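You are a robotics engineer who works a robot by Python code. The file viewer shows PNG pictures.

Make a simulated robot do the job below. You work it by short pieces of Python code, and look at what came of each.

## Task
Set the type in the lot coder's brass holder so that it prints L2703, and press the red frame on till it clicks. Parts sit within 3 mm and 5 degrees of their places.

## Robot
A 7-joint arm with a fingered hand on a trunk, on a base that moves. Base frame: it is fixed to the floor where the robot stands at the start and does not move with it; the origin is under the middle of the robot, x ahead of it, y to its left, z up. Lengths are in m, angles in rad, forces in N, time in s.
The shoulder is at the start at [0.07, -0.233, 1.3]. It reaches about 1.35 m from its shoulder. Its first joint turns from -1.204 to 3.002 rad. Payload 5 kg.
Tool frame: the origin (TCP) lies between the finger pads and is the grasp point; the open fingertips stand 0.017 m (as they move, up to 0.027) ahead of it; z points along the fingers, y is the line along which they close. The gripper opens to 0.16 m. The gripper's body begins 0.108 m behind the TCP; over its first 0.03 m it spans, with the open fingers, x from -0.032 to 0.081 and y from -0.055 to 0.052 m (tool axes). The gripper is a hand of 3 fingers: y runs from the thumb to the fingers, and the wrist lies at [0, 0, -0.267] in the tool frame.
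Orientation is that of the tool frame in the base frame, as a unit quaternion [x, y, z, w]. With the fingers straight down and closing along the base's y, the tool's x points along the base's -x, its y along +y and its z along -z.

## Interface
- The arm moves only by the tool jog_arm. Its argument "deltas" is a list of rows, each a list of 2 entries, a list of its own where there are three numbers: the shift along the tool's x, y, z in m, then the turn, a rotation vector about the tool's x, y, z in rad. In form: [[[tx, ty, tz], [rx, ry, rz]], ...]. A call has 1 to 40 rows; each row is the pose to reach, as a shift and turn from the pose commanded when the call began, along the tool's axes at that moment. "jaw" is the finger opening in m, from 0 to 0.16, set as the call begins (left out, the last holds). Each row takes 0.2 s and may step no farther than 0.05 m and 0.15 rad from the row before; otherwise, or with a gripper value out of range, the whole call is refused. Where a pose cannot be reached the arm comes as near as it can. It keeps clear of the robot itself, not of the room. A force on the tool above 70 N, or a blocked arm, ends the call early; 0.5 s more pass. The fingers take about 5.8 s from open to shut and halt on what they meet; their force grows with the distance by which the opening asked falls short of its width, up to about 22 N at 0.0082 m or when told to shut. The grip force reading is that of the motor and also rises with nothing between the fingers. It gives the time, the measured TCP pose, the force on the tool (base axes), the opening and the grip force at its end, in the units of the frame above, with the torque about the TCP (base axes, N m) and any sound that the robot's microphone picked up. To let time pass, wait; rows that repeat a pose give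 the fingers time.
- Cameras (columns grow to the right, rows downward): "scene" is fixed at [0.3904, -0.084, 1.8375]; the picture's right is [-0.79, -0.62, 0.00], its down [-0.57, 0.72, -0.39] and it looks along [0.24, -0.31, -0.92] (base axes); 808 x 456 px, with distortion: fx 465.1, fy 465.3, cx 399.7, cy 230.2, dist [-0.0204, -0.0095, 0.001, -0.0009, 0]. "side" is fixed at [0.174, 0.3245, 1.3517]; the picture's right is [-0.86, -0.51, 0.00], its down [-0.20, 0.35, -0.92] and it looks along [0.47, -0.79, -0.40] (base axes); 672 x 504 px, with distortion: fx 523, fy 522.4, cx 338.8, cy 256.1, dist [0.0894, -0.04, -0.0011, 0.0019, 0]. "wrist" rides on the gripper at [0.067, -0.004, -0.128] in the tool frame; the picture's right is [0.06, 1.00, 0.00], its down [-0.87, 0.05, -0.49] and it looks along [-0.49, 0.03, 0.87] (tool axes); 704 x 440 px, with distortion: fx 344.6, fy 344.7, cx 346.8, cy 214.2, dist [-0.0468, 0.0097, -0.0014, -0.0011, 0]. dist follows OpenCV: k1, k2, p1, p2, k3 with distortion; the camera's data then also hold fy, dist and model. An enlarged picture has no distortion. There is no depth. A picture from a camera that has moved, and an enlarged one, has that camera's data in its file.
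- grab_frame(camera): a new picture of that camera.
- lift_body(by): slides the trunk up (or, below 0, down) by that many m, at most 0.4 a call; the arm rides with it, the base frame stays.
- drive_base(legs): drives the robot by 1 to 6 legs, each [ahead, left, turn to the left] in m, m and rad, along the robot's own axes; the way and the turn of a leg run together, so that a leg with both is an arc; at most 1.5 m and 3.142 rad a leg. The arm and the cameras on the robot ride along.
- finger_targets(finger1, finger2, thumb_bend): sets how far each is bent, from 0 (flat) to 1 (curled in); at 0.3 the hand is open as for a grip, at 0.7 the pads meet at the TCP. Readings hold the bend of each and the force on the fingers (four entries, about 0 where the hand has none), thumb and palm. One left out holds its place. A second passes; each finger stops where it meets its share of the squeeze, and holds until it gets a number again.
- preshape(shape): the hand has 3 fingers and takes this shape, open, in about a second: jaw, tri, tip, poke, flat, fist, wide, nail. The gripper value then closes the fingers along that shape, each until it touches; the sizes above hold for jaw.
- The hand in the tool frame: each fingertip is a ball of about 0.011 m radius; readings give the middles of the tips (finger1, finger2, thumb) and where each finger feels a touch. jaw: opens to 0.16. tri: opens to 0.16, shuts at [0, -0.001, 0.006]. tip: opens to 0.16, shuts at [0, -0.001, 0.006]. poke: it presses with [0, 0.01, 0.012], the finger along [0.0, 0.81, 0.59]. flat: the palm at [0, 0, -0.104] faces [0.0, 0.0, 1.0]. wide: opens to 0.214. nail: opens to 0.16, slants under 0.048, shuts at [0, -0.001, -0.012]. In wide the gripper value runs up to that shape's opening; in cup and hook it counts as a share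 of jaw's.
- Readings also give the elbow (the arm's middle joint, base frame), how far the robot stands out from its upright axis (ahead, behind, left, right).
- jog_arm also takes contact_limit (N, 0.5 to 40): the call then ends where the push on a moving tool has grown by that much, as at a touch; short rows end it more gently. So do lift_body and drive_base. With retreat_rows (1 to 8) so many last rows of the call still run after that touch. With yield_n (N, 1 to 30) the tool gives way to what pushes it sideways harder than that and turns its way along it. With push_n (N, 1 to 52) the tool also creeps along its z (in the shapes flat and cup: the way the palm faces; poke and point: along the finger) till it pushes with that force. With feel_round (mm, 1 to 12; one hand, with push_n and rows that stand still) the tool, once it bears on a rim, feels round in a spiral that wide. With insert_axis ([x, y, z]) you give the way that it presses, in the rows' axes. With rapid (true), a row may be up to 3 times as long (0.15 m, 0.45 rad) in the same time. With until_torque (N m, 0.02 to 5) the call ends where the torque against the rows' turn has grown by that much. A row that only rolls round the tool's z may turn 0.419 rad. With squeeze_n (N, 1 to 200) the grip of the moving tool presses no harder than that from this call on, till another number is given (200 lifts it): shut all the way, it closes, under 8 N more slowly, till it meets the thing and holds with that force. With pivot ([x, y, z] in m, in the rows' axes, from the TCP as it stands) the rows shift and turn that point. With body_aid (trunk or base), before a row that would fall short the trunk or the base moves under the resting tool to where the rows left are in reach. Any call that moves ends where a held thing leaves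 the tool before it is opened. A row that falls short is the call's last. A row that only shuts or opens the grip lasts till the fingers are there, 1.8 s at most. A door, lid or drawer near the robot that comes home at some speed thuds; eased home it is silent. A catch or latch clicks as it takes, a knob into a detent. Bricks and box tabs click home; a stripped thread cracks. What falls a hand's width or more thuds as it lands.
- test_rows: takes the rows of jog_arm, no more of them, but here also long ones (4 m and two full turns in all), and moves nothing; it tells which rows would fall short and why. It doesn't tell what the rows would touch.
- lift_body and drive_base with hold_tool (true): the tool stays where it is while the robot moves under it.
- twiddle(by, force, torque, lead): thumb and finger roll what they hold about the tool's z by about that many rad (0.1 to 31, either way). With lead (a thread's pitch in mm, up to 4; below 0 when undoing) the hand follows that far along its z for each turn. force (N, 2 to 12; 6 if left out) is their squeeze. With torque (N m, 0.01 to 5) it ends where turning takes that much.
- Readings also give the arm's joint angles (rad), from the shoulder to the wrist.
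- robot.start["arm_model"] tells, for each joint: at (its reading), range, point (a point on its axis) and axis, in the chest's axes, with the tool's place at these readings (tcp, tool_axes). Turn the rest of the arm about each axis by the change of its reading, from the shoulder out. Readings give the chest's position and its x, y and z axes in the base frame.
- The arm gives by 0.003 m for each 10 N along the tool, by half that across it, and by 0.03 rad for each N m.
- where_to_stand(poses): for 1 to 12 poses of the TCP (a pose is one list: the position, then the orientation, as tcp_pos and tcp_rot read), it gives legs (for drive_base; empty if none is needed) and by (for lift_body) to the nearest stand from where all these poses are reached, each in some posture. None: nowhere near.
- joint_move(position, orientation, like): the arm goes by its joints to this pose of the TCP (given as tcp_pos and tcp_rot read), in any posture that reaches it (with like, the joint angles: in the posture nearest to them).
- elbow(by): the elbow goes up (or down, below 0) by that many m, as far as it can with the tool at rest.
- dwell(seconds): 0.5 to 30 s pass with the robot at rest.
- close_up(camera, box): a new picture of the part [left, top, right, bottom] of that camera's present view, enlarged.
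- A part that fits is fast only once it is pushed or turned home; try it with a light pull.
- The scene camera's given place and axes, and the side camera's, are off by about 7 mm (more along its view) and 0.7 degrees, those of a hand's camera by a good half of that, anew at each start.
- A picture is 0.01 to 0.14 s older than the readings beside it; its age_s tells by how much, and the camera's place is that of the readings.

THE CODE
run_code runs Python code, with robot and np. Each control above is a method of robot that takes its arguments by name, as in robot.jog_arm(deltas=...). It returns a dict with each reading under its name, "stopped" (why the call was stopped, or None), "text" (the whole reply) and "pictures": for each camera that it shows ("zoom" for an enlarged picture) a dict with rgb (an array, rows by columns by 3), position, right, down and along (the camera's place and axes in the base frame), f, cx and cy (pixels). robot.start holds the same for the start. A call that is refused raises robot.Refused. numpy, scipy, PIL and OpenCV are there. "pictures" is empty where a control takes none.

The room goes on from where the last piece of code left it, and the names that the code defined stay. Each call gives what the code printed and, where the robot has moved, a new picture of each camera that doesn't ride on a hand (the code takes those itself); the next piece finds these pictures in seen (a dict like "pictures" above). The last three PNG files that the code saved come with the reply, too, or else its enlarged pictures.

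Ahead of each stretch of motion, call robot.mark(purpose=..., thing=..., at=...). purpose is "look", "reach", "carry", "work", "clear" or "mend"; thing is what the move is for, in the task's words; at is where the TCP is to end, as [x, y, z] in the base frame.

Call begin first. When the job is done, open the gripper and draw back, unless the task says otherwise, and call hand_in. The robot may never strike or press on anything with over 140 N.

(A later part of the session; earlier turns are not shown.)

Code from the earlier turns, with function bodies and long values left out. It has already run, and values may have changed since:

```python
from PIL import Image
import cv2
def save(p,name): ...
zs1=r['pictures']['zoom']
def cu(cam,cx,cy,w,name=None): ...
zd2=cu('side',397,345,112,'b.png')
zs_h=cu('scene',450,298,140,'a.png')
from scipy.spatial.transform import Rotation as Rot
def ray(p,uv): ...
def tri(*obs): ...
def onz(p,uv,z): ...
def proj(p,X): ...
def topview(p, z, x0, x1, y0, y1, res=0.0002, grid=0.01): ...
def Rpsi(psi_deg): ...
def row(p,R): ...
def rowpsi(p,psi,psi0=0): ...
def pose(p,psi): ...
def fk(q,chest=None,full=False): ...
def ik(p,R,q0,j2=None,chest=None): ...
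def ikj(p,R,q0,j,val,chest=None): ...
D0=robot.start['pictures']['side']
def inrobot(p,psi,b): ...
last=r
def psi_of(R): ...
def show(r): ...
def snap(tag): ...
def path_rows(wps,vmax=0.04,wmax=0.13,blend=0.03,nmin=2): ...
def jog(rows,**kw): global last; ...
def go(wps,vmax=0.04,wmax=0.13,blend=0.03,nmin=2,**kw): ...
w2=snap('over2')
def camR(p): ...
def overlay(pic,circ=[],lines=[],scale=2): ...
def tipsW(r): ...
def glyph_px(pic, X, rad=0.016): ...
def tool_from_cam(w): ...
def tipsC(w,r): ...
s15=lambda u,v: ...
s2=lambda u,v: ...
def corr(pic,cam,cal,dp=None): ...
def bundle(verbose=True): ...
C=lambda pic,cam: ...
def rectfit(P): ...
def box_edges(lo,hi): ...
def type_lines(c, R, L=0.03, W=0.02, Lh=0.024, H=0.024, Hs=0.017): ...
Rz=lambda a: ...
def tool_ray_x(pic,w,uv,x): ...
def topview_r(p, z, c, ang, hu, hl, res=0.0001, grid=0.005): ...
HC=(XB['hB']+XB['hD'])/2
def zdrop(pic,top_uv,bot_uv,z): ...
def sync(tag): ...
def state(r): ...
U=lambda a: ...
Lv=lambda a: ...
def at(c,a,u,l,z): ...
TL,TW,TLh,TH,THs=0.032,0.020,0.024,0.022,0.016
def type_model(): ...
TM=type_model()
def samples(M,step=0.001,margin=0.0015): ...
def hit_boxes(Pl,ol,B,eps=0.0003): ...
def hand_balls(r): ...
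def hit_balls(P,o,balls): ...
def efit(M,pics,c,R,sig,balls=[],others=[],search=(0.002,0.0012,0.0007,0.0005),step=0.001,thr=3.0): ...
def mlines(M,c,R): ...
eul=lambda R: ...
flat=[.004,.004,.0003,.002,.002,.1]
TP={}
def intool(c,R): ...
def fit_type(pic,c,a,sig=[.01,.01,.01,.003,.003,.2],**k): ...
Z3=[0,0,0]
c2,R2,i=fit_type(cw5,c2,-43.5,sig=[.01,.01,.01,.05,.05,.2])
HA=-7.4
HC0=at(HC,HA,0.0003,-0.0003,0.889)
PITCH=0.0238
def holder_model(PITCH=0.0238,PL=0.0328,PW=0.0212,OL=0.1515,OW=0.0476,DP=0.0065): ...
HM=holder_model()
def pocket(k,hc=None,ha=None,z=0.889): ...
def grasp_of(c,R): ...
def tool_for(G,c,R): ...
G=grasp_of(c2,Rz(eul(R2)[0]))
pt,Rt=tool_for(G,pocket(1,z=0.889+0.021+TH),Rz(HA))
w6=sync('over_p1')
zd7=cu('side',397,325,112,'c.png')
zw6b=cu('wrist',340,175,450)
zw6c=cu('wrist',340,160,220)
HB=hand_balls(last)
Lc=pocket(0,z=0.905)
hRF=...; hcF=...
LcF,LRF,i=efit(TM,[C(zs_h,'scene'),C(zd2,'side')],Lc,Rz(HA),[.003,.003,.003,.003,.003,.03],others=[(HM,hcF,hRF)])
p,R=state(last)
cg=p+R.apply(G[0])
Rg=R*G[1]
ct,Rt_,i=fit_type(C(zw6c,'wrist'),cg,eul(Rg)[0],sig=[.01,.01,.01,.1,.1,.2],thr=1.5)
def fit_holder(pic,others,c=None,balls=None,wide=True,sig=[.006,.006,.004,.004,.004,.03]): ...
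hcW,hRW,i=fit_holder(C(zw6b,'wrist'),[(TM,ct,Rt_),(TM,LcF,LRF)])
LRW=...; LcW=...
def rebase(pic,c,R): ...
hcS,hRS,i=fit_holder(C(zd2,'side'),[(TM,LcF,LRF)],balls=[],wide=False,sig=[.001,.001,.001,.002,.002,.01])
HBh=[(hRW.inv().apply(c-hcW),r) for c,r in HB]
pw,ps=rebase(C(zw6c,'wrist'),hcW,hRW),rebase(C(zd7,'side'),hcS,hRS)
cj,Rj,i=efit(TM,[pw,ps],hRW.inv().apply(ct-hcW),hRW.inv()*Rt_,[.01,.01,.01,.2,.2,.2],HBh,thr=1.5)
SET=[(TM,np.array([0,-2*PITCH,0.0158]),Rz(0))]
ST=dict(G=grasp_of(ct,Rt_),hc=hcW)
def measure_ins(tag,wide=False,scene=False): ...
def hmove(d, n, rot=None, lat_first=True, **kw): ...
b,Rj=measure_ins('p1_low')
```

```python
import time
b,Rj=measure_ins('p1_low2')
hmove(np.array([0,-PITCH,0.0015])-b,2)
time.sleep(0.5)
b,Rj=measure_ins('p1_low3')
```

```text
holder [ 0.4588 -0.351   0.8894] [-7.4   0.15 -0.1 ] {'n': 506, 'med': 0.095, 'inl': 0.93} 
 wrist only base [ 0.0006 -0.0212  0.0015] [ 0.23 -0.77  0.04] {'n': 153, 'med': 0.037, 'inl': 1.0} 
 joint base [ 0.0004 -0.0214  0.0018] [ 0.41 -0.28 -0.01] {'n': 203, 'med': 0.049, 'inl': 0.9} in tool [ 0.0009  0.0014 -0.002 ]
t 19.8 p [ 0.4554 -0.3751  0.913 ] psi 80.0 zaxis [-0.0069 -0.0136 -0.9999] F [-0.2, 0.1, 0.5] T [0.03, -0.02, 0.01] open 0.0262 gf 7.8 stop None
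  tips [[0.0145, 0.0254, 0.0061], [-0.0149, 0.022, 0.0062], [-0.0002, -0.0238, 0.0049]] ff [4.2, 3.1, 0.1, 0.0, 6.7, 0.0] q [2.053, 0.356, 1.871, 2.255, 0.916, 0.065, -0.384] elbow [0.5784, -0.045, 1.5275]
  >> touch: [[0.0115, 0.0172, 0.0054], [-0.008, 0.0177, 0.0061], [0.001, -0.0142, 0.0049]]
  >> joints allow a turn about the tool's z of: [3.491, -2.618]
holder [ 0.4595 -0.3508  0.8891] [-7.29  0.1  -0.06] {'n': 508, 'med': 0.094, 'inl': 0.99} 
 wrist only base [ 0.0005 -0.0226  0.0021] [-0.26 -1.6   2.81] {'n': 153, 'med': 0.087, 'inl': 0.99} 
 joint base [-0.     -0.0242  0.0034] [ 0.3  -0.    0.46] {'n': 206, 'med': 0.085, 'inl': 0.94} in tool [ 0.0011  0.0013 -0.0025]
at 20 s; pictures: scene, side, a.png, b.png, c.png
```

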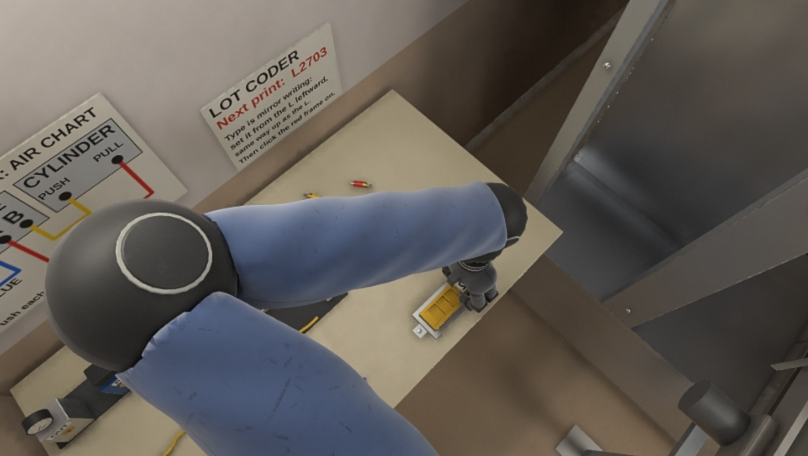

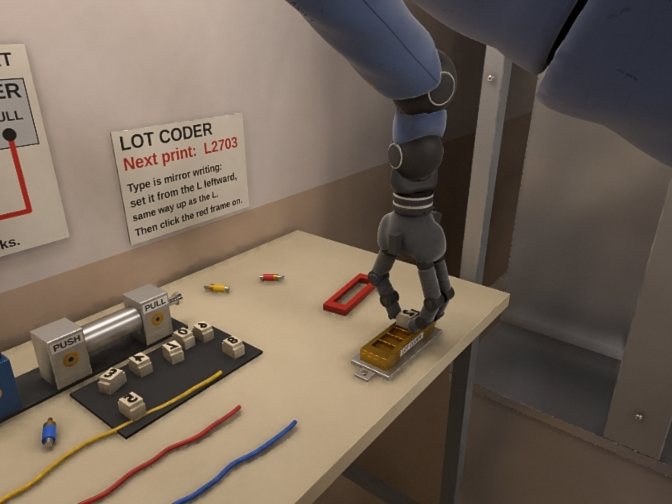

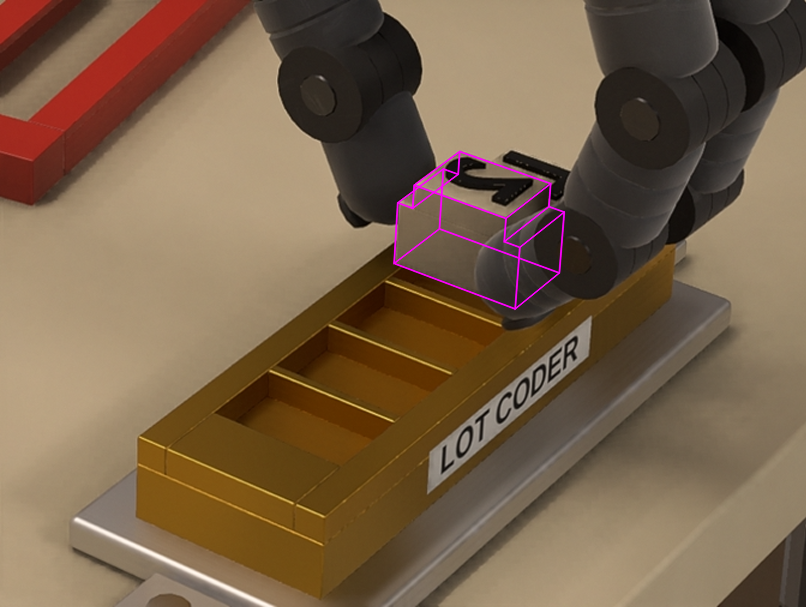

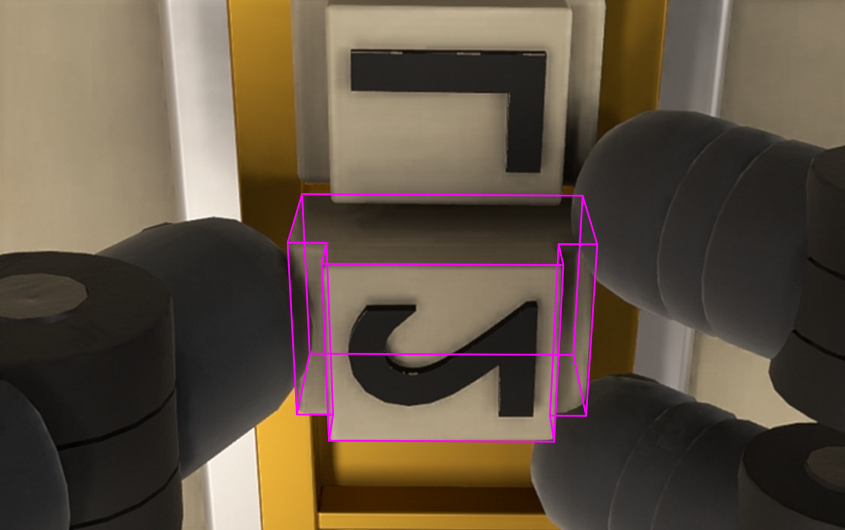

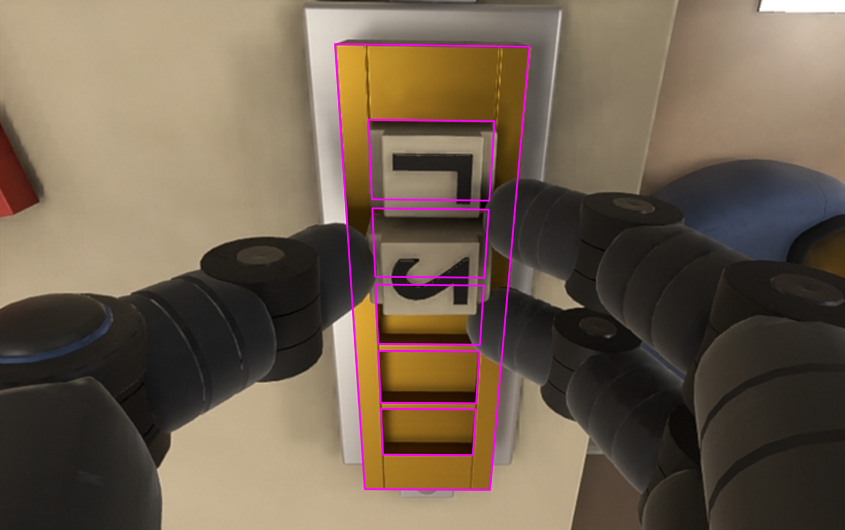

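```python
b,Rj=measure_ins('p1_low4')
import os
for f in ('a.png','b.png','c.png'): os.remove(f)
```

```text
holder [ 0.4595 -0.3508  0.8891] [-7.29  0.1  -0.06] {'n': 508, 'med': 0.094, 'inl': 0.98} 
 wrist only base [ 0.0005 -0.0226  0.0021] [-0.31 -1.59  2.81] {'n': 153, 'med': 0.089, 'inl': 0.99} 
 joint base [-0.     -0.0242  0.0034] [0.26 0.02 0.45] {'n': 206, 'med': 0.073, 'inl': 0.94} in tool [ 0.0011  0.0013 -0.0025]
at 20 s; pictures: 102_zoom.png, 103_zoom.png, 104_zoom.png
```

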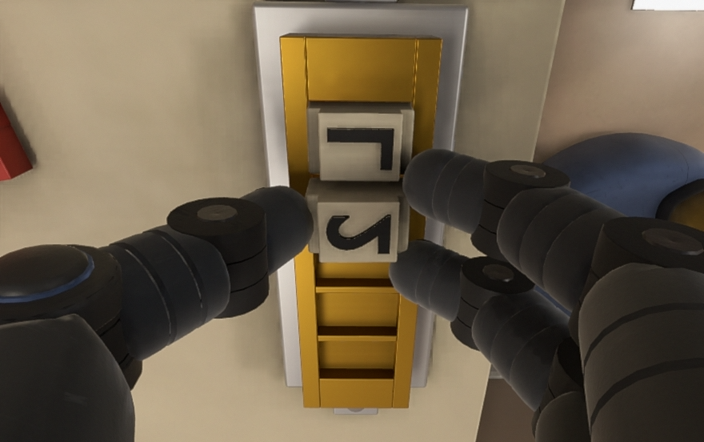

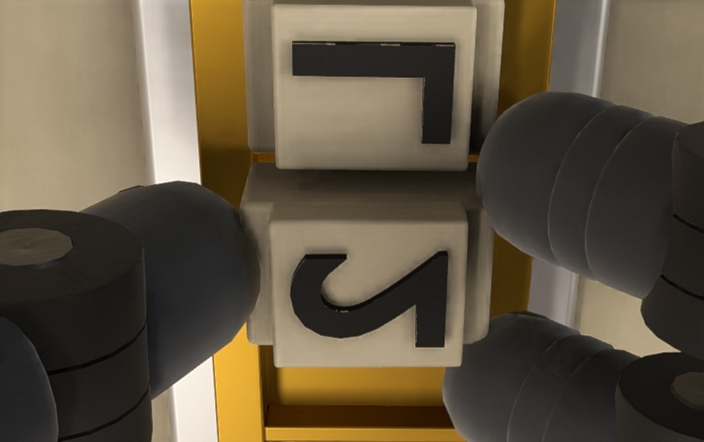

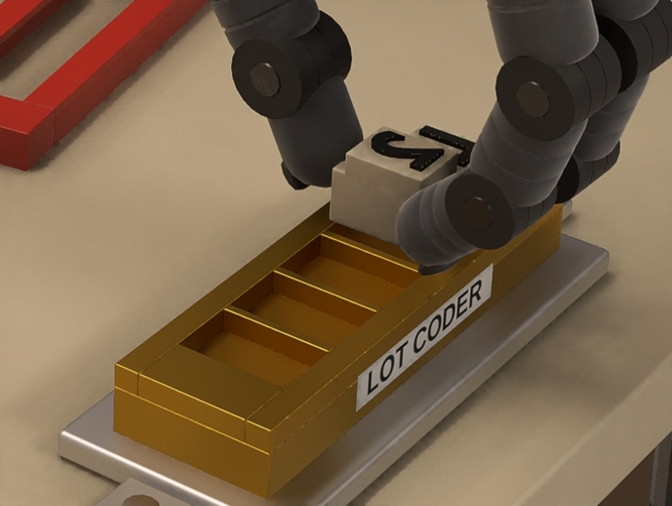

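```python
hmove([0,0.0002,-0.0065],6,contact_limit=6)
time.sleep(1.0)
b,Rj=measure_ins('p1_in');os.remove('c.png')
```

```text
t 21.7 p [ 0.4546 -0.3748  0.9074] psi 79.9 zaxis [-0.0069 -0.0136 -0.9999] F [-0.9, 0.8, 1.4] T [-0.01, 0.0, -0.07] open 0.0263 gf 8.5 stop stopped in row 6: the force on the tool changed by as much as was asked; the commanded pose now lies on the row's line, as far along as the tool got
  tips [[0.0145, 0.0254, 0.0061], [-0.0151, 0.0241, 0.0062], [-0.0002, -0.0238, 0.0049]] ff [5.0, 3.3, 0.0, 0.0, 6.7, 0.0] q [2.046, 0.36, 1.88, 2.255, 0.916, 0.056, -0.382] elbow [0.5792, -0.0499, 1.5226]
  >> touch: [[0.0135, 0.0174, 0.0066], [-0.008, 0.018, 0.0064], [-0.0001, -0.0141, 0.0056]]
  >> joints allow a turn about the tool's z of: [3.491, -2.618]
  >> stopped in row 6: the force on the tool changed by as much as was asked; the commanded pose now lies on the row's line, as far along as the tool got
holder [ 0.4575 -0.3505  0.8904] [-7.25  0.13 -0.06] {'n': 529, 'med': 0.089, 'inl': 0.95} 
 wrist only base [ 0.0001 -0.0236 -0.0019] [-0.6  -2.65  0.79] {'n': 150, 'med': 0.088, 'inl': 0.97} 
 joint base [-0.0009 -0.0242 -0.0012] [-0.09  0.02  0.11] {'n': 189, 'med': 0.068, 'inl': 0.97} in tool [ 0.0013  0.0014 -0.0029]
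at 22 s; pictures: scene, side, a.png, b.png
```

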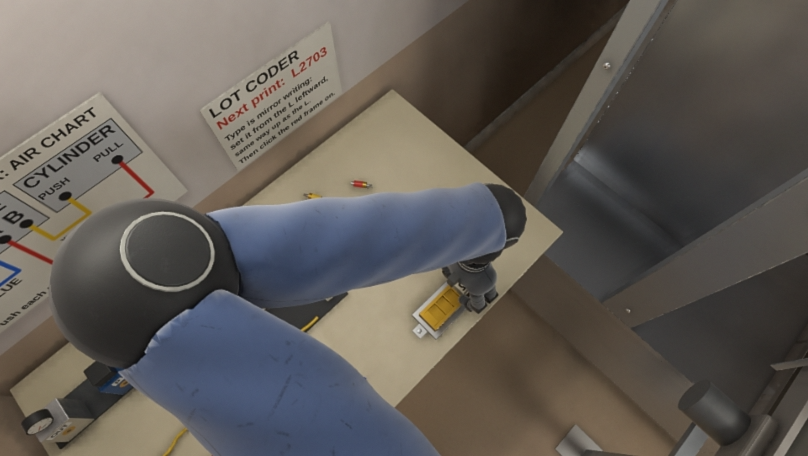

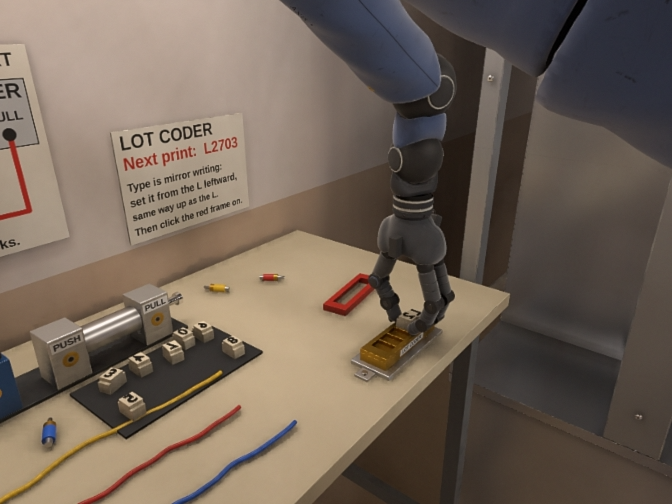

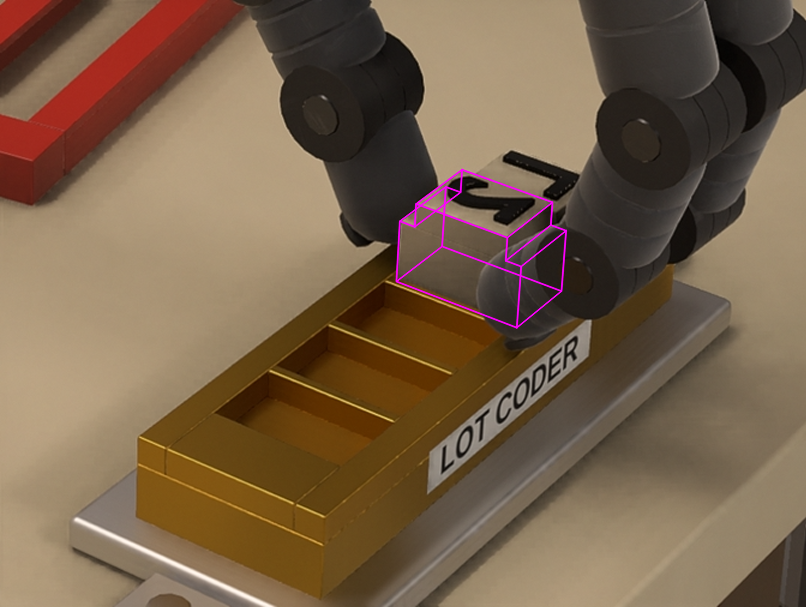

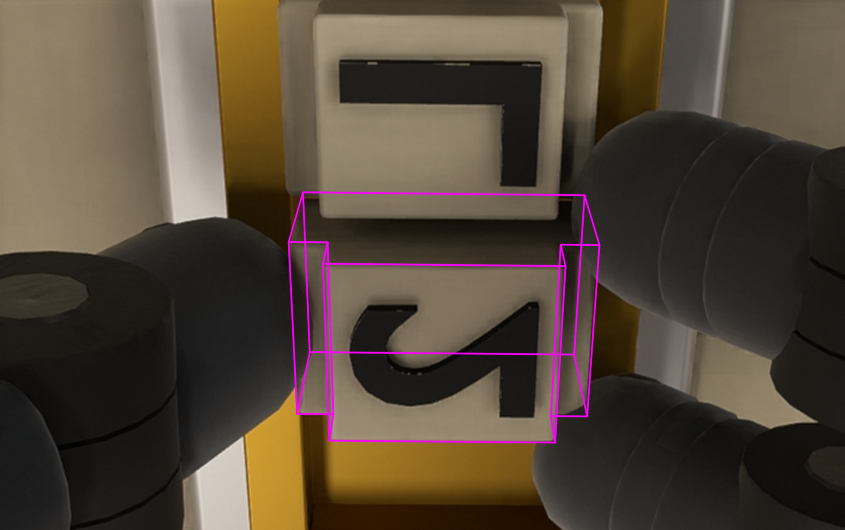

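```python
robot.mark(purpose='clear',thing='type 2',at=list(map(float,state(last)[0]+[0,0,0.04])))
jog([[Z3,Z3]],jaw=0.038)
time.sleep(0.7)
def check_seat(k,tag):
    sync(tag);HB=hand_balls(last)
    zb=C(cu('wrist',340,185,520),'wrist');zc=C(cu('wrist',340,170,220),'wrist');zd=C(cu('side',397,330,112),'side')
    c0=np.array([0,(k-2)*PITCH,0.0158]);hc=ST['hc']
    hc,hR,i2=fit_holder(zb,[(M,hc+hRF.apply(c),hRF*Rr) for M,c,Rr in SET+[(TM,c0,Rz(0))]],c=hc)
    HBh=[(hR.inv().apply(c-hc),r) for c,r in HB];pw,ps=rebase(zc,hc,hR),rebase(zd,hcS,hRS)
    cj,Rj,i=efit(TM,[pw,ps],c0,Rz(0),[.01,.01,.01,.2,.2,.2],HBh,others=SET+[(HM,np.zeros(3),Rz(0))],thr=1.5)
    print('offset from seat',cj-c0,eul(Rj),i);save(zc,'a.png');save(zd,'b.png')
check_seat(1,'p1_rel')
```

```text
t 22.7 p [ 0.4562 -0.3751  0.906 ] psi 80.0 zaxis [-0.0069 -0.0136 -0.9999] F [1.2, -0.5, 1.3] T [0.01, 0.04, 0.0] open 0.0367 gf 0.1 stop None
  tips [[0.0152, 0.0297, 0.006], [-0.0154, 0.0295, 0.0066], [0.0011, -0.0289, 0.0045]] ff [0.1, 1.7, 0.0, 0.0, 0.1, 0.1] q [2.044, 0.36, 1.881, 2.253, 0.916, 0.056, -0.38] elbow [0.5792, -0.0499, 1.5226]
  >> mean force: [0.13, 0.33, 0.93]
  >> touch: [-, [-0.0219, 0.0279, 0.0184], -]
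  >> joints allow a turn about the tool's z of: [3.491, -2.618]
offset from seat [-0.0002  0.      0.0005] [ 0.48  0.44 -0.5 ] {'n': 231, 'med': 0.078, 'inl': 0.96}
at 23 s; pictures: scene, side, a.png, b.png
```

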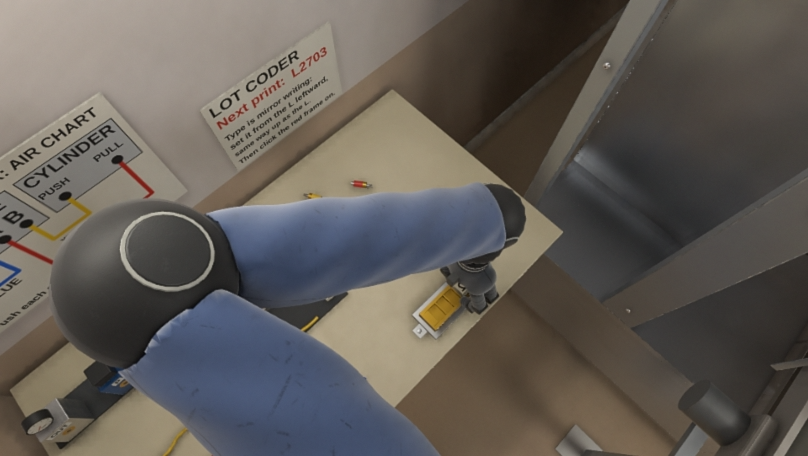

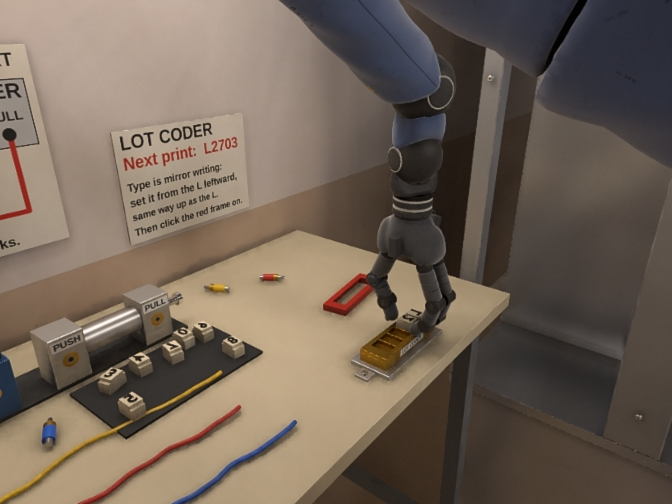

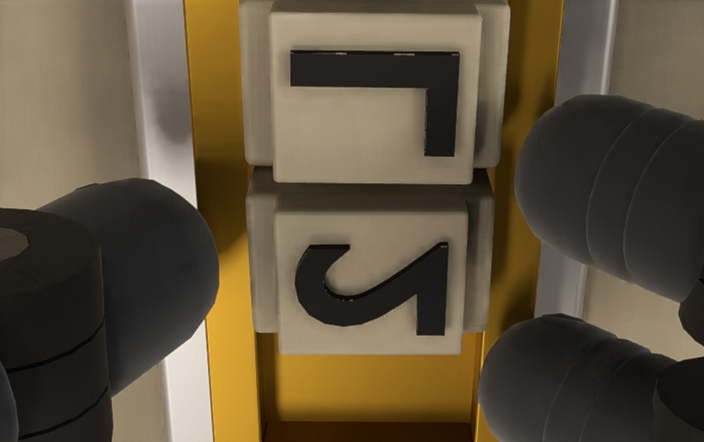

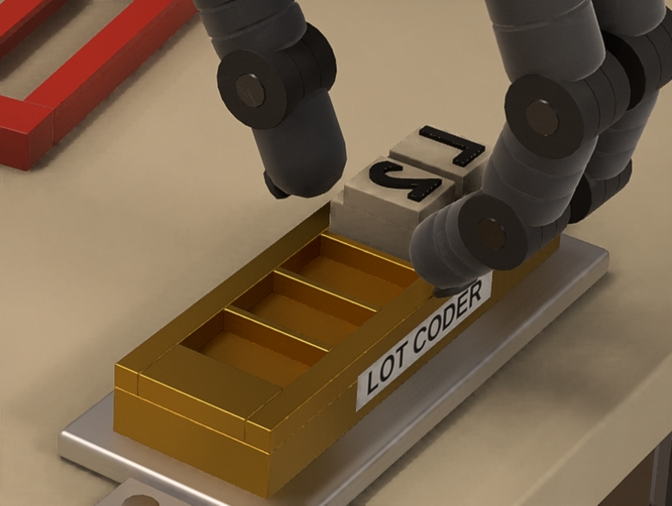

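```python
SET.append((TM,np.array([0,-PITCH,0.016]),Rz(0)))
zd8=C(cu('side',175,345,150),'side')
for k in '7034568':
    c,R,i=efit(TM,[zd8],TP[k][0],TP[k][1],flat);print(k,(c-TP[k][0]),eul(R)[0]-eul(TP[k][1])[0],i)
BA=-7.4;Bc=np.array([0.8077,-0.1395,0.9444])
BM=dict(E=np.array(box_edges(np.array([0,-0.048,-0.08]),np.array([0.05,0,0]))),B=np.array([((0,-0.048,-0.08),(0.05,0,0))]))
Bc,BR,i=efit(BM,[C(zs1,'scene'),zd8,C(w2,'wrist')],Bc,Rz(BA),[.003,.003,.003,.001,.001,.02]);print('block',Bc,eul(BR),i)
Image.fromarray(overlay(zd8,lines=mlines(BM,Bc,BR),scale=1.2)).save('a.png')
p,R=state(last);uv=proj(D0,p+[0,0,0.06])[0];zh3=C(cu('side',uv[0],uv[1],170),'side')
def planeview(pic,p,R,x,res=0.0002):
    ys=np.arange(-0.09,0.09,res);zs=np.arange(-0.14,0.03,res);Y,Zz=np.meshgrid(ys,zs)
    q=proj(pic,p+R.apply(np.stack([np.full(Y.size,x),Y.ravel(),Zz.ravel()],1))).reshape(*Y.shape,2).astype(np.float32)
    im=cv2.remap(np.ascontiguousarray(pic['rgb']),q[...,0],q[...,1],cv2.INTER_CUBIC);im=(255*(im/255.)**0.6).astype(np.uint8);ov=im.copy()
    for k in range(-14,10):
        u=int((k*0.01+0.09)/res);v=int((k*0.01+0.14)/res);cv2.line(ov,(u,0),(u,9999),(0,255,255));cv2.line(ov,(0,v),(9999,v),(0,255,255))
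        for m in (im,ov): cv2.putText(m,str(k*10),(u+2,12),0,0.4,(255,255,0));cv2.putText(m,str(k*10),(2,v-2),0,0.4,(255,255,0))
    return cv2.addWeighted(im,0.8,ov,0.2,0)
Image.fromarray(planeview(zh3,p,R,-0.014)).save('b.png')
Image.fromarray(overlay(C(w2,'wrist'),lines=mlines(BM,Bc,BR),scale=1.5)).save('c.png')
```

```text
7 [0.     0.0001 0.    ] -0.610000000000003 {'n': 225, 'med': 0.09, 'inl': 0.96}
0 [ 0.      0.0001 -0.    ] 0.3600000000000003 {'n': 218, 'med': 0.092, 'inl': 0.94}
3 [0.0001 0.0003 0.    ] 0.12999999999999545 {'n': 199, 'med': 0.082, 'inl': 0.94}
4 [0.0001 0.0001 0.    ] -0.5499999999999989 {'n': 225, 'med': 0.086, 'inl': 0.99}
5 [ 0.0003  0.0019 -0.    ] -2.87 {'n': 56, 'med': 0.066, 'inl': 0.95}
6 [ 0.0001  0.0001 -0.    ] 0.5099999999999998 {'n': 220, 'med': 0.094, 'inl': 0.96}
8 [ 0.      0.0001 -0.    ] -0.05999999999999872 {'n': 226, 'med': 0.088, 'inl': 0.98}
block [ 0.8082 -0.1408  0.9433] [-6.53 -0.07 -0.05] {'n': 1194, 'med': 0.381, 'inl': 0.52}
at 23 s; pictures: a.png, b.png, c.png
```

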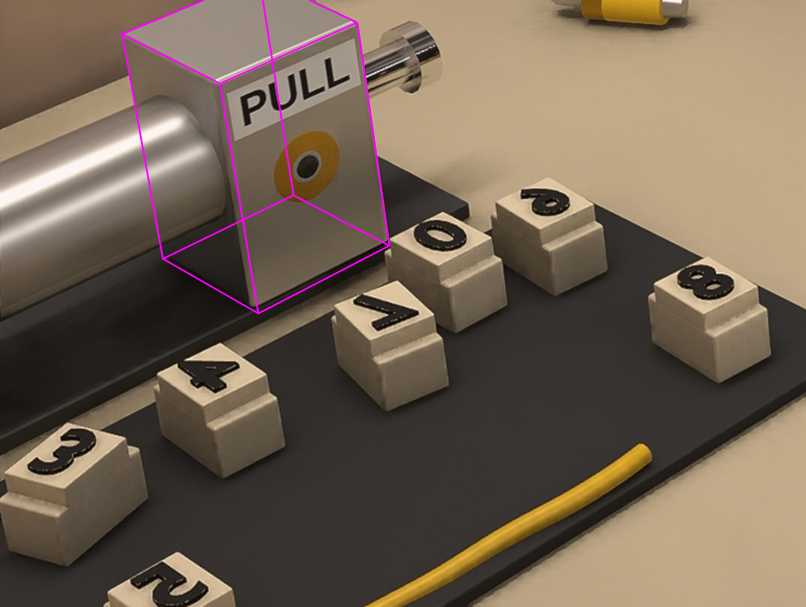

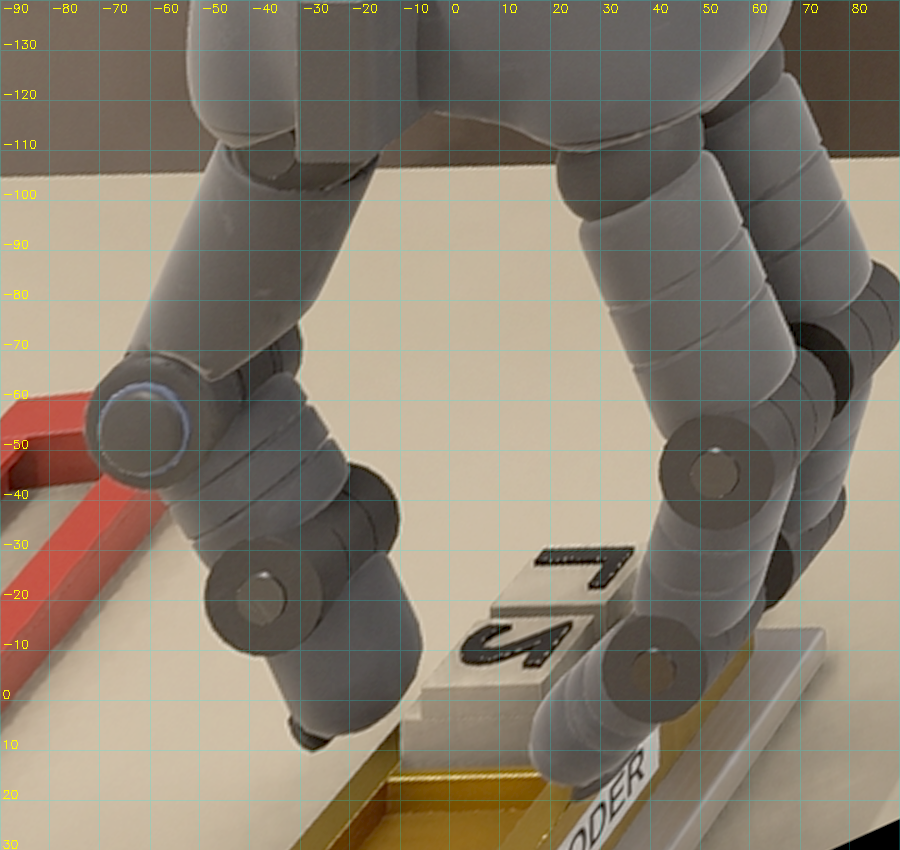

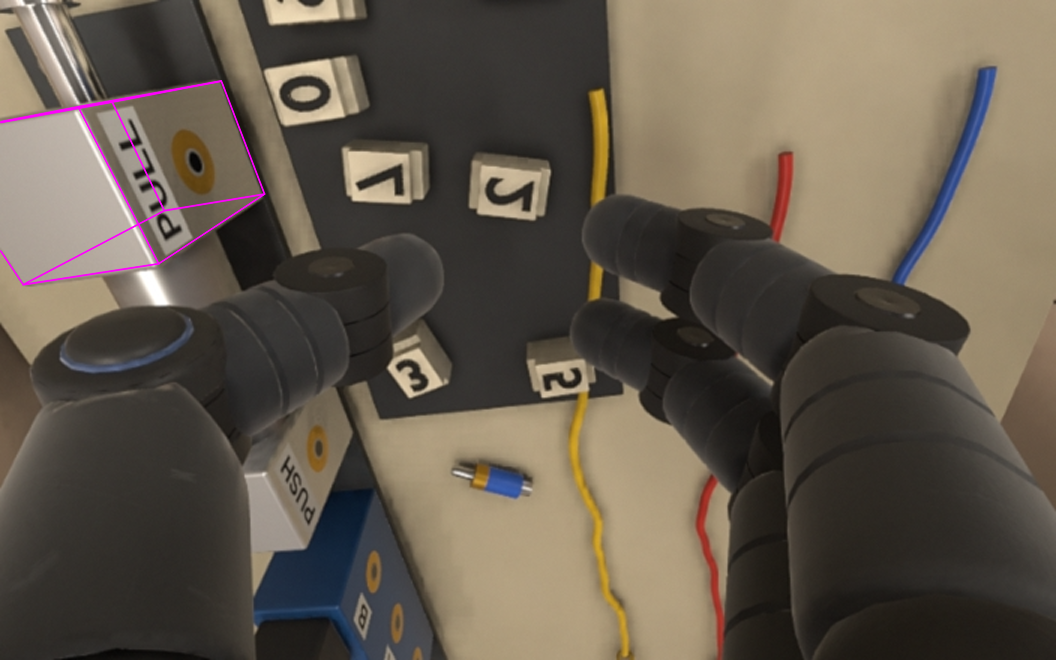

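```python
def hand_pts(op=0.037):
    d=(op-0.037)/2;S=[]
    def caps(a,b,r0,r1,tag):
        for t in np.linspace(0,1,9): S.append((np.array(a)*(1-t)+np.array(b)*t,r0*(1-t)+r1*t,tag))
    def cyl(c,r,h,tag):
        for s in np.linspace(-h,h,5):
            for t in np.linspace(0,2*np.pi,20): S.append((np.array(c)+[s,r*np.cos(t),r*np.sin(t)],0,tag))
    t=[0,-0.0298-d,0.005];dip=[0,-0.039-d,-0.021];pip=[0,-0.058-0.8*d,-0.059]
    caps(t,dip,.0115,.012,'thumbtip');caps(dip,pip,.012,.014,'thumb');cyl(dip,.012,.014,'thumb');cyl(pip,.014,.018,'thumb');caps(pip,[0,-.035,-.11],.015,.016,'thumb')
    for x in (.015,-.015):
        t=[x,0.0285+d,0.006];dip=[x,0.046+d,-0.017];pip=[x,0.058+.8*d,-0.056]
        caps(t,dip,.011,.011,'finger');caps(dip,pip,.011,.012,'finger');cyl(dip,.0105,.013,'finger');cyl(pip,.012,.0145,'finger');caps(pip,[x,.038,-.115],.013,.013,'finger')
        for sx in (-.007,.007): S.append((np.array([x+sx,0.028+d,0.0186]),0,'finger'));S.append((np.array([x+sx,0.037+d,0.012]),0,'finger'))
    return np.array([s[0] for s in S]),np.array([s[1] for s in S]),np.array([s[2] for s in S])
def sdf_box(P,lo,hi):
    q=np.maximum(lo-P,P-hi);return np.linalg.norm(np.maximum(q,0),axis=1)+np.minimum(q.max(1),0)
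def clear(p,R,obs,op=0.037):
    P,r,tag=hand_pts(op);W=p+R.apply(P);out={}
    for n,(M,c,Ro) in obs.items():
        d=np.min([sdf_box(Ro.inv().apply(W-c),lo,hi) for lo,hi in M['B']],0)-r;j=d.argmin()
        if d[j]<0.012: out[n]=(round(float(d[j]*1000),1),str(tag[j]))
    out['mat']=round(float((W[:,2]-r).min()-0.865)*1000,1)
    return out
OB={k:(TM,*TP[k]) for k in '7034568'};OB['block']=(BM,Bc,BR)
TH_TIP=np.array([0,-0.0298,0.005])
def by_thumb(pt,a,tau=0,R=None):
    R=Rot.from_rotvec(-np.radians(tau)*Lv(a))*Rpsi(a+90) if R is None else R
    return pt-R.apply(TH_TIP),R
c7=TP['7'][0];a7=-18.3
plan7=lambda c,a:[by_thumb(at(c,a,0.025,0,c[2]+0.022),a,11),by_thumb(at(c,a,0.025,0,c[2]+0.0045),a,11),by_thumb(at(c,a,0.016,0,c[2]+0.0035),a,9),by_thumb(at(c,a,0.001,0,c[2]+0.002),a,2),by_thumb(at(c,a,0.008,0,c[2]+0.0),a,0)]
for w in plan7(c7,a7): print(w[0],clear(*w,OB))
ph,Rh=plan7(c7,a7)[0]
p,R=state(last)
robot.mark(purpose='reach',thing='type 7',at=list(map(float,plan7(c7,a7)[-1][0])))
ph=ph+[0,0,0.008]-U(a7)*0.002
go([(p+[0,0,0.06],R),(ph+[0,0,0.04]-U(a7)*0.012,Rh),(ph,Rh)],vmax=0.035,blend=0.025)
time.sleep(1.5)
w8=sync('hover7');zw8=C(cu('wrist',310,170,280),'wrist')
c7w,R7w,i=fit_type(zw8,c7,a7);print(c7w,eul(R7w),i)
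Image.fromarray(overlay(zw8,lines=mlines(TM,c7w,R7w),scale=1.2)).save('a.png');zd9=cu('side',170,320,150,'b.png')
```

```text
[ 0.7421 -0.1359  0.9086] {'7': (11.8, 'finger'), 'mat': 20.0}
[ 0.7421 -0.1359  0.8911] {'7': (2.3, 'thumbtip'), '0': (8.5, 'thumbtip'), 'block': (11.4, 'thumb'), 'mat': 2.5}
[ 0.7335 -0.1331  0.8911] {'7': (-6.2, 'thumbtip'), '0': (9.9, 'thumbtip'), 'mat': 3.4}
[ 0.7195 -0.1284  0.8933] {'7': (-9.5, 'thumbtip'), 'mat': 8.7}
[ 0.7263 -0.1307  0.8923] {'7': (-11.5, 'thumbtip'), '0': (11.0, 'thumbtip'), 'block': (10.9, 'thumb'), 'mat': 8.7}
rows 15
t 26.2 p [ 0.7392 -0.1384  0.9185] psi 71.4 zaxis [ 0.1839 -0.0614 -0.981 ] F [-0.4, -0.4, 0.1] T [0.01, 0.04, 0.01] open 0.0377 gf 0.1 stop None
  tips [[0.0152, 0.0297, 0.006], [-0.0154, 0.0295, 0.0066], [-0.0002, -0.0311, 0.0051]] ff [0.1, 0.0, 0.0, 0.1, 0.0, 0.0] q [2.023, -0.084, 2.159, 2.0, 0.808, 0.024, 0.473] elbow [0.523, 0.1994, 1.5267]
  >> joints allow a turn about the tool's z of: [2.618, -3.665]
[ 0.7472 -0.1368  0.8875] [-18.09   0.02  -0.02] {'n': 221, 'med': 0.086, 'inl': 0.98}
at 26 s; pictures: scene, side, a.png, b.png
```

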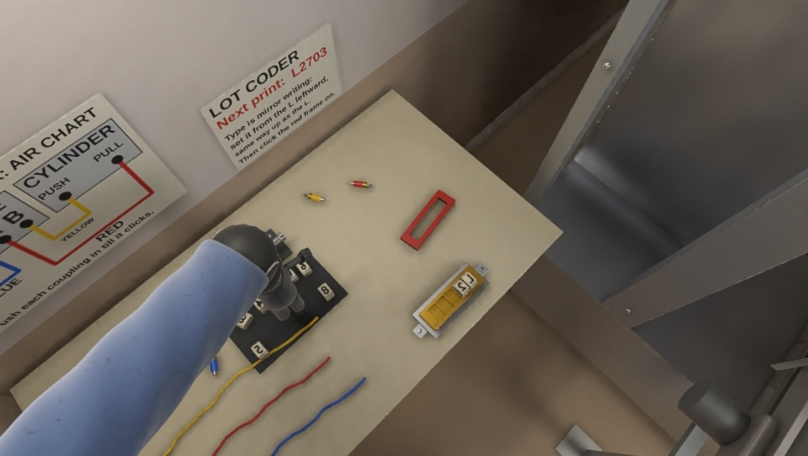

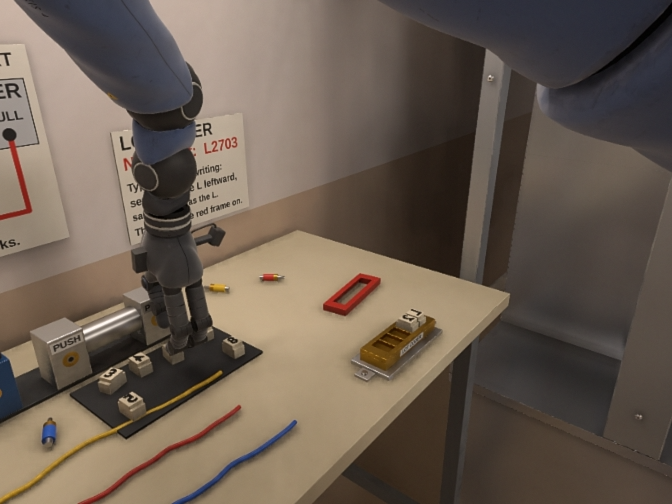

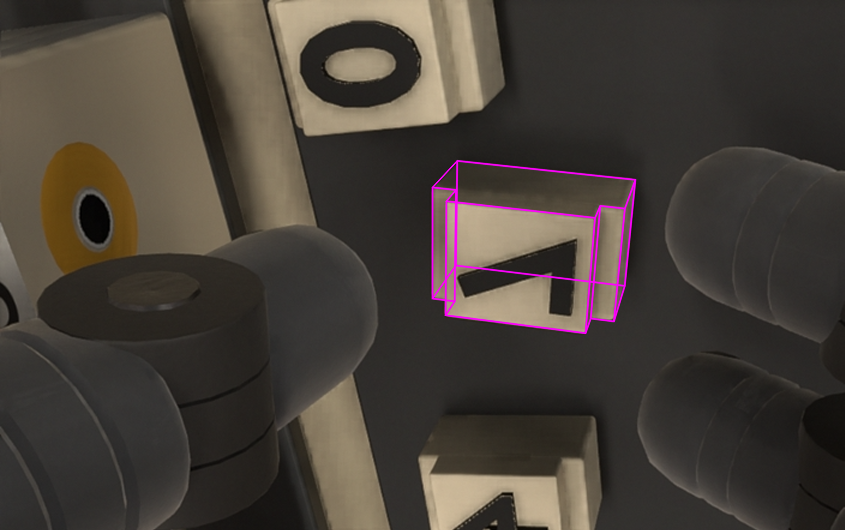

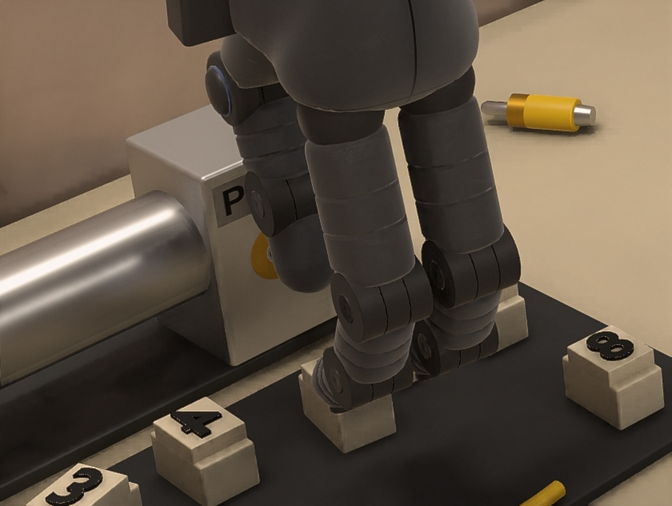

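```python
c,a=c7w,-18.1
W=[by_thumb(at(c,a,0.0265,0,c[2]+0.016),a,9),by_thumb(at(c,a,0.0265,0,c[2]+0.0035),a,8),by_thumb(at(c,a,0.006,0,c[2]+0.002),a,1),by_thumb(at(c,a,0.0135,0,c[2]+0.001),a,0),by_thumb(at(c,a,0.0135,0,c[2]-0.0045),a,0)]
for w in W: print(w[0],clear(*w,{k:v for k,v in OB.items() if k!='7'}))
go(W,vmax=0.006,wmax=0.06,blend=0.003)
time.sleep(1.0)
w9=sync('at7');zw9=C(cu('wrist',335,185,240),'wrist')
c7n,R7n,i=fit_type(zw9,at(c,a,-0.016,0,c[2]),a);print(c7n,eul(R7n),i,intool(c7n,R7n))
Image.fromarray(overlay(zw9,lines=mlines(TM,c7n,R7n),scale=1.2)).save('a.png');zd9=cu('side',170,320,150,'b.png')
```

```text
[ 0.7437 -0.1356  0.9038] {'mat': 16.0}
[ 0.7437 -0.1356  0.8918] {'0': (9.0, 'thumbtip'), 'block': (6.9, 'thumb'), 'mat': 4.5}
[ 0.7245 -0.1293  0.894 ] {'mat': 9.9}
[ 0.7317 -0.1317  0.8935] {'0': (11.0, 'thumbtip'), 'block': (6.5, 'thumb'), 'mat': 9.9}
[ 0.7317 -0.1317  0.888 ] {'0': (10.5, 'thumbtip'), 'block': (4.9, 'thumb'), 'mat': 4.4}
rows 12
t 28.8 p [ 0.7327 -0.1324  0.8878] psi 71.8 zaxis [ 0.004  -0.0021 -1.    ] F [-2.9, 0.4, 0.9] T [-0.01, -0.23, -0.08] open 0.0375 gf 0.0 stop None
  tips [[0.0152, 0.0297, 0.006], [-0.0154, 0.0295, 0.0066], [0.0001, -0.0307, 0.0047]] ff [0.1, 0.0, 0.0, 0.1, 3.0, 0.0] q [1.986, -0.012, 2.189, 1.883, 0.869, 0.216, 0.508] elbow [0.5464, 0.1663, 1.5102]
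  >> touch: [-, -, [-0.0037, -0.0758, -0.0532]]
  >> joints allow a turn about the tool's z of: [2.618, -3.665]
[ 0.7353 -0.1329  0.8866] [-19.64  -0.01  -0.01] {'n': 200, 'med': 0.08, 'inl': 1.0} [ 0.0002 -0.002  -0.0003]
at 29 s; pictures: scene, side, a.png, b.png
```

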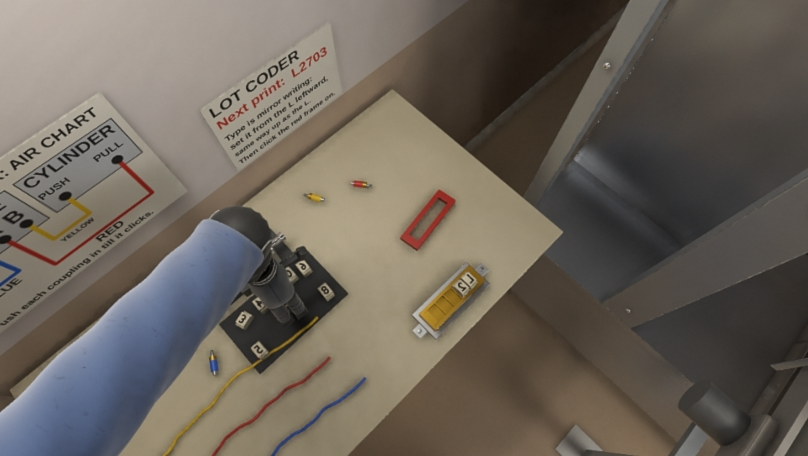

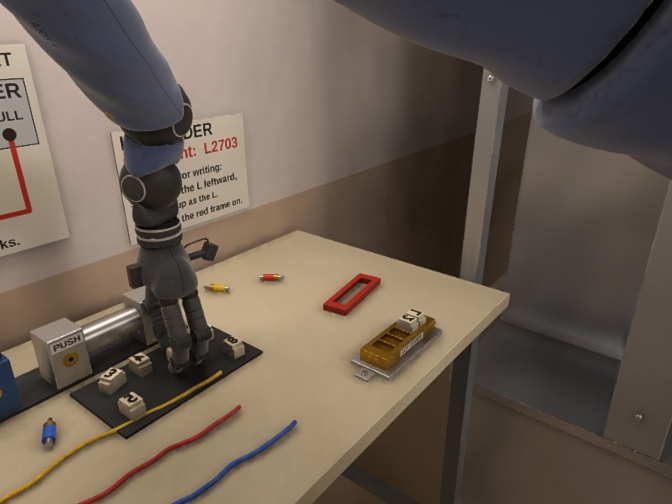

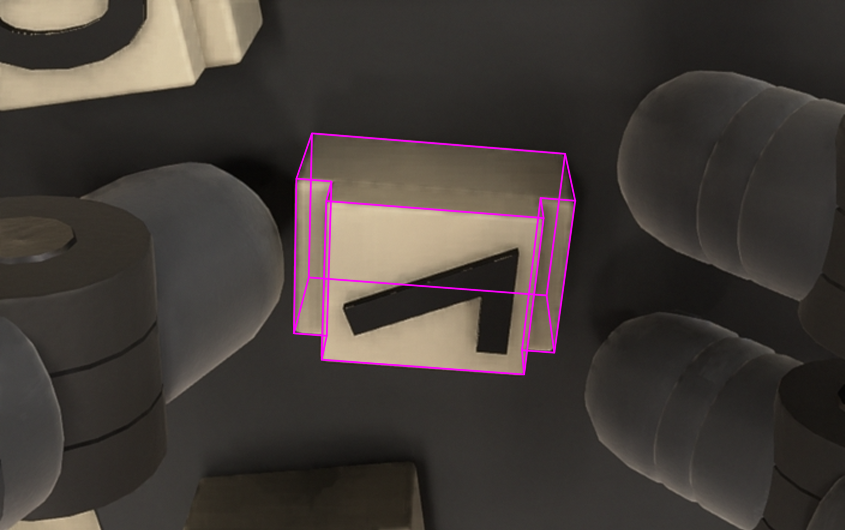

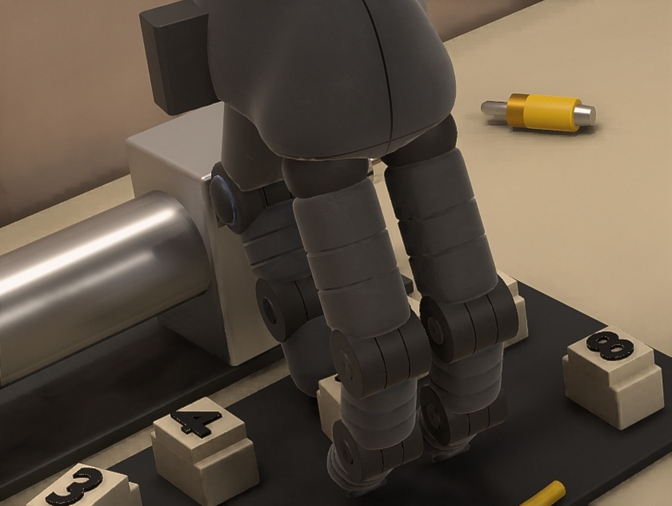

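```python
jog([[[0,0.001,0.0005],Z3]]*3,jaw=0.0,squeeze_n=8)
time.sleep(1.0)
w10=sync('grip7');zw10=C(cu('wrist',335,185,240),'wrist')
c7n,R7n,i=fit_type(zw10,c7n-U(a7)*0.004,-19,sig=[.01,.01,.01,.05,.05,.2]);print(c7n,eul(R7n),i,intool(c7n,R7n))
Image.fromarray(overlay(zw10,lines=mlines(TM,c7n,R7n),scale=1.2)).save('a.png')
G=grasp_of(c7n,Rz(eul(R7n)[0]+180));ST['G']=G
pt,Rt=tool_for(G,pocket(2,hc=[0.4585,-0.3505,0],z=0.889+0.020+TH),Rz(HA));print(pt,psi_of(Rt))
p,R=state(last)
WP=[(p+[0,0,0.075]-U(a7)*0.02,R),(pt+[0,0,0.03],Rt),(pt,Rt)]
rows=path_rows(WP,0.035,0.14,0.025);print(len(rows),rows[-1],robot.test_rows(deltas=rows)['text'])
```

```text
t 29.9 p [ 0.7318 -0.1316  0.8851] psi 71.9 zaxis [ 0.0028 -0.0004 -1.    ] F [0.2, -0.1, 0.7] T [0.0, 0.02, -0.02] open 0.0273 gf 5.6 stop None
  tips [[0.0154, 0.0249, 0.0063], [-0.0153, 0.0247, 0.0062], [0.0, -0.0253, 0.005]] ff [2.7, 1.9, 0.1, 0.1, 4.3, 0.0] q [1.986, -0.012, 2.189, 1.885, 0.871, 0.218, 0.506] elbow [0.5471, 0.1675, 1.5077]
  >> mean force: [-0.03, 0.12, 0.41]
  >> touch: [[0.0111, 0.0169, 0.0067], [-0.0098, 0.0173, 0.0059], [0.0, -0.0151, 0.0051]]
  >> joints allow a turn about the tool's z of: [2.618, -3.665]
[ 0.7303 -0.133   0.8875] [-17.45  -1.07  -0.35] {'n': 166, 'med': 0.041, 'inl': 1.0} [ 0.0009  0.0008 -0.0023]
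[ 0.4576 -0.3513  0.9287] -98.09109393856482
26 [[0.2933456078424851, 0.19201355716130497, -0.04296858128780416], [-0.006716250178570418, 0.002559752234319999, 2.9661783555435597]] every row is in reach
fingertips at the last pose, as now bent (base frame): [[0.485, -0.34, 0.923], [0.48, -0.37, 0.923], [0.433, -0.348, 0.925]]
at 30 s; pictures: scene, side, a.png
```

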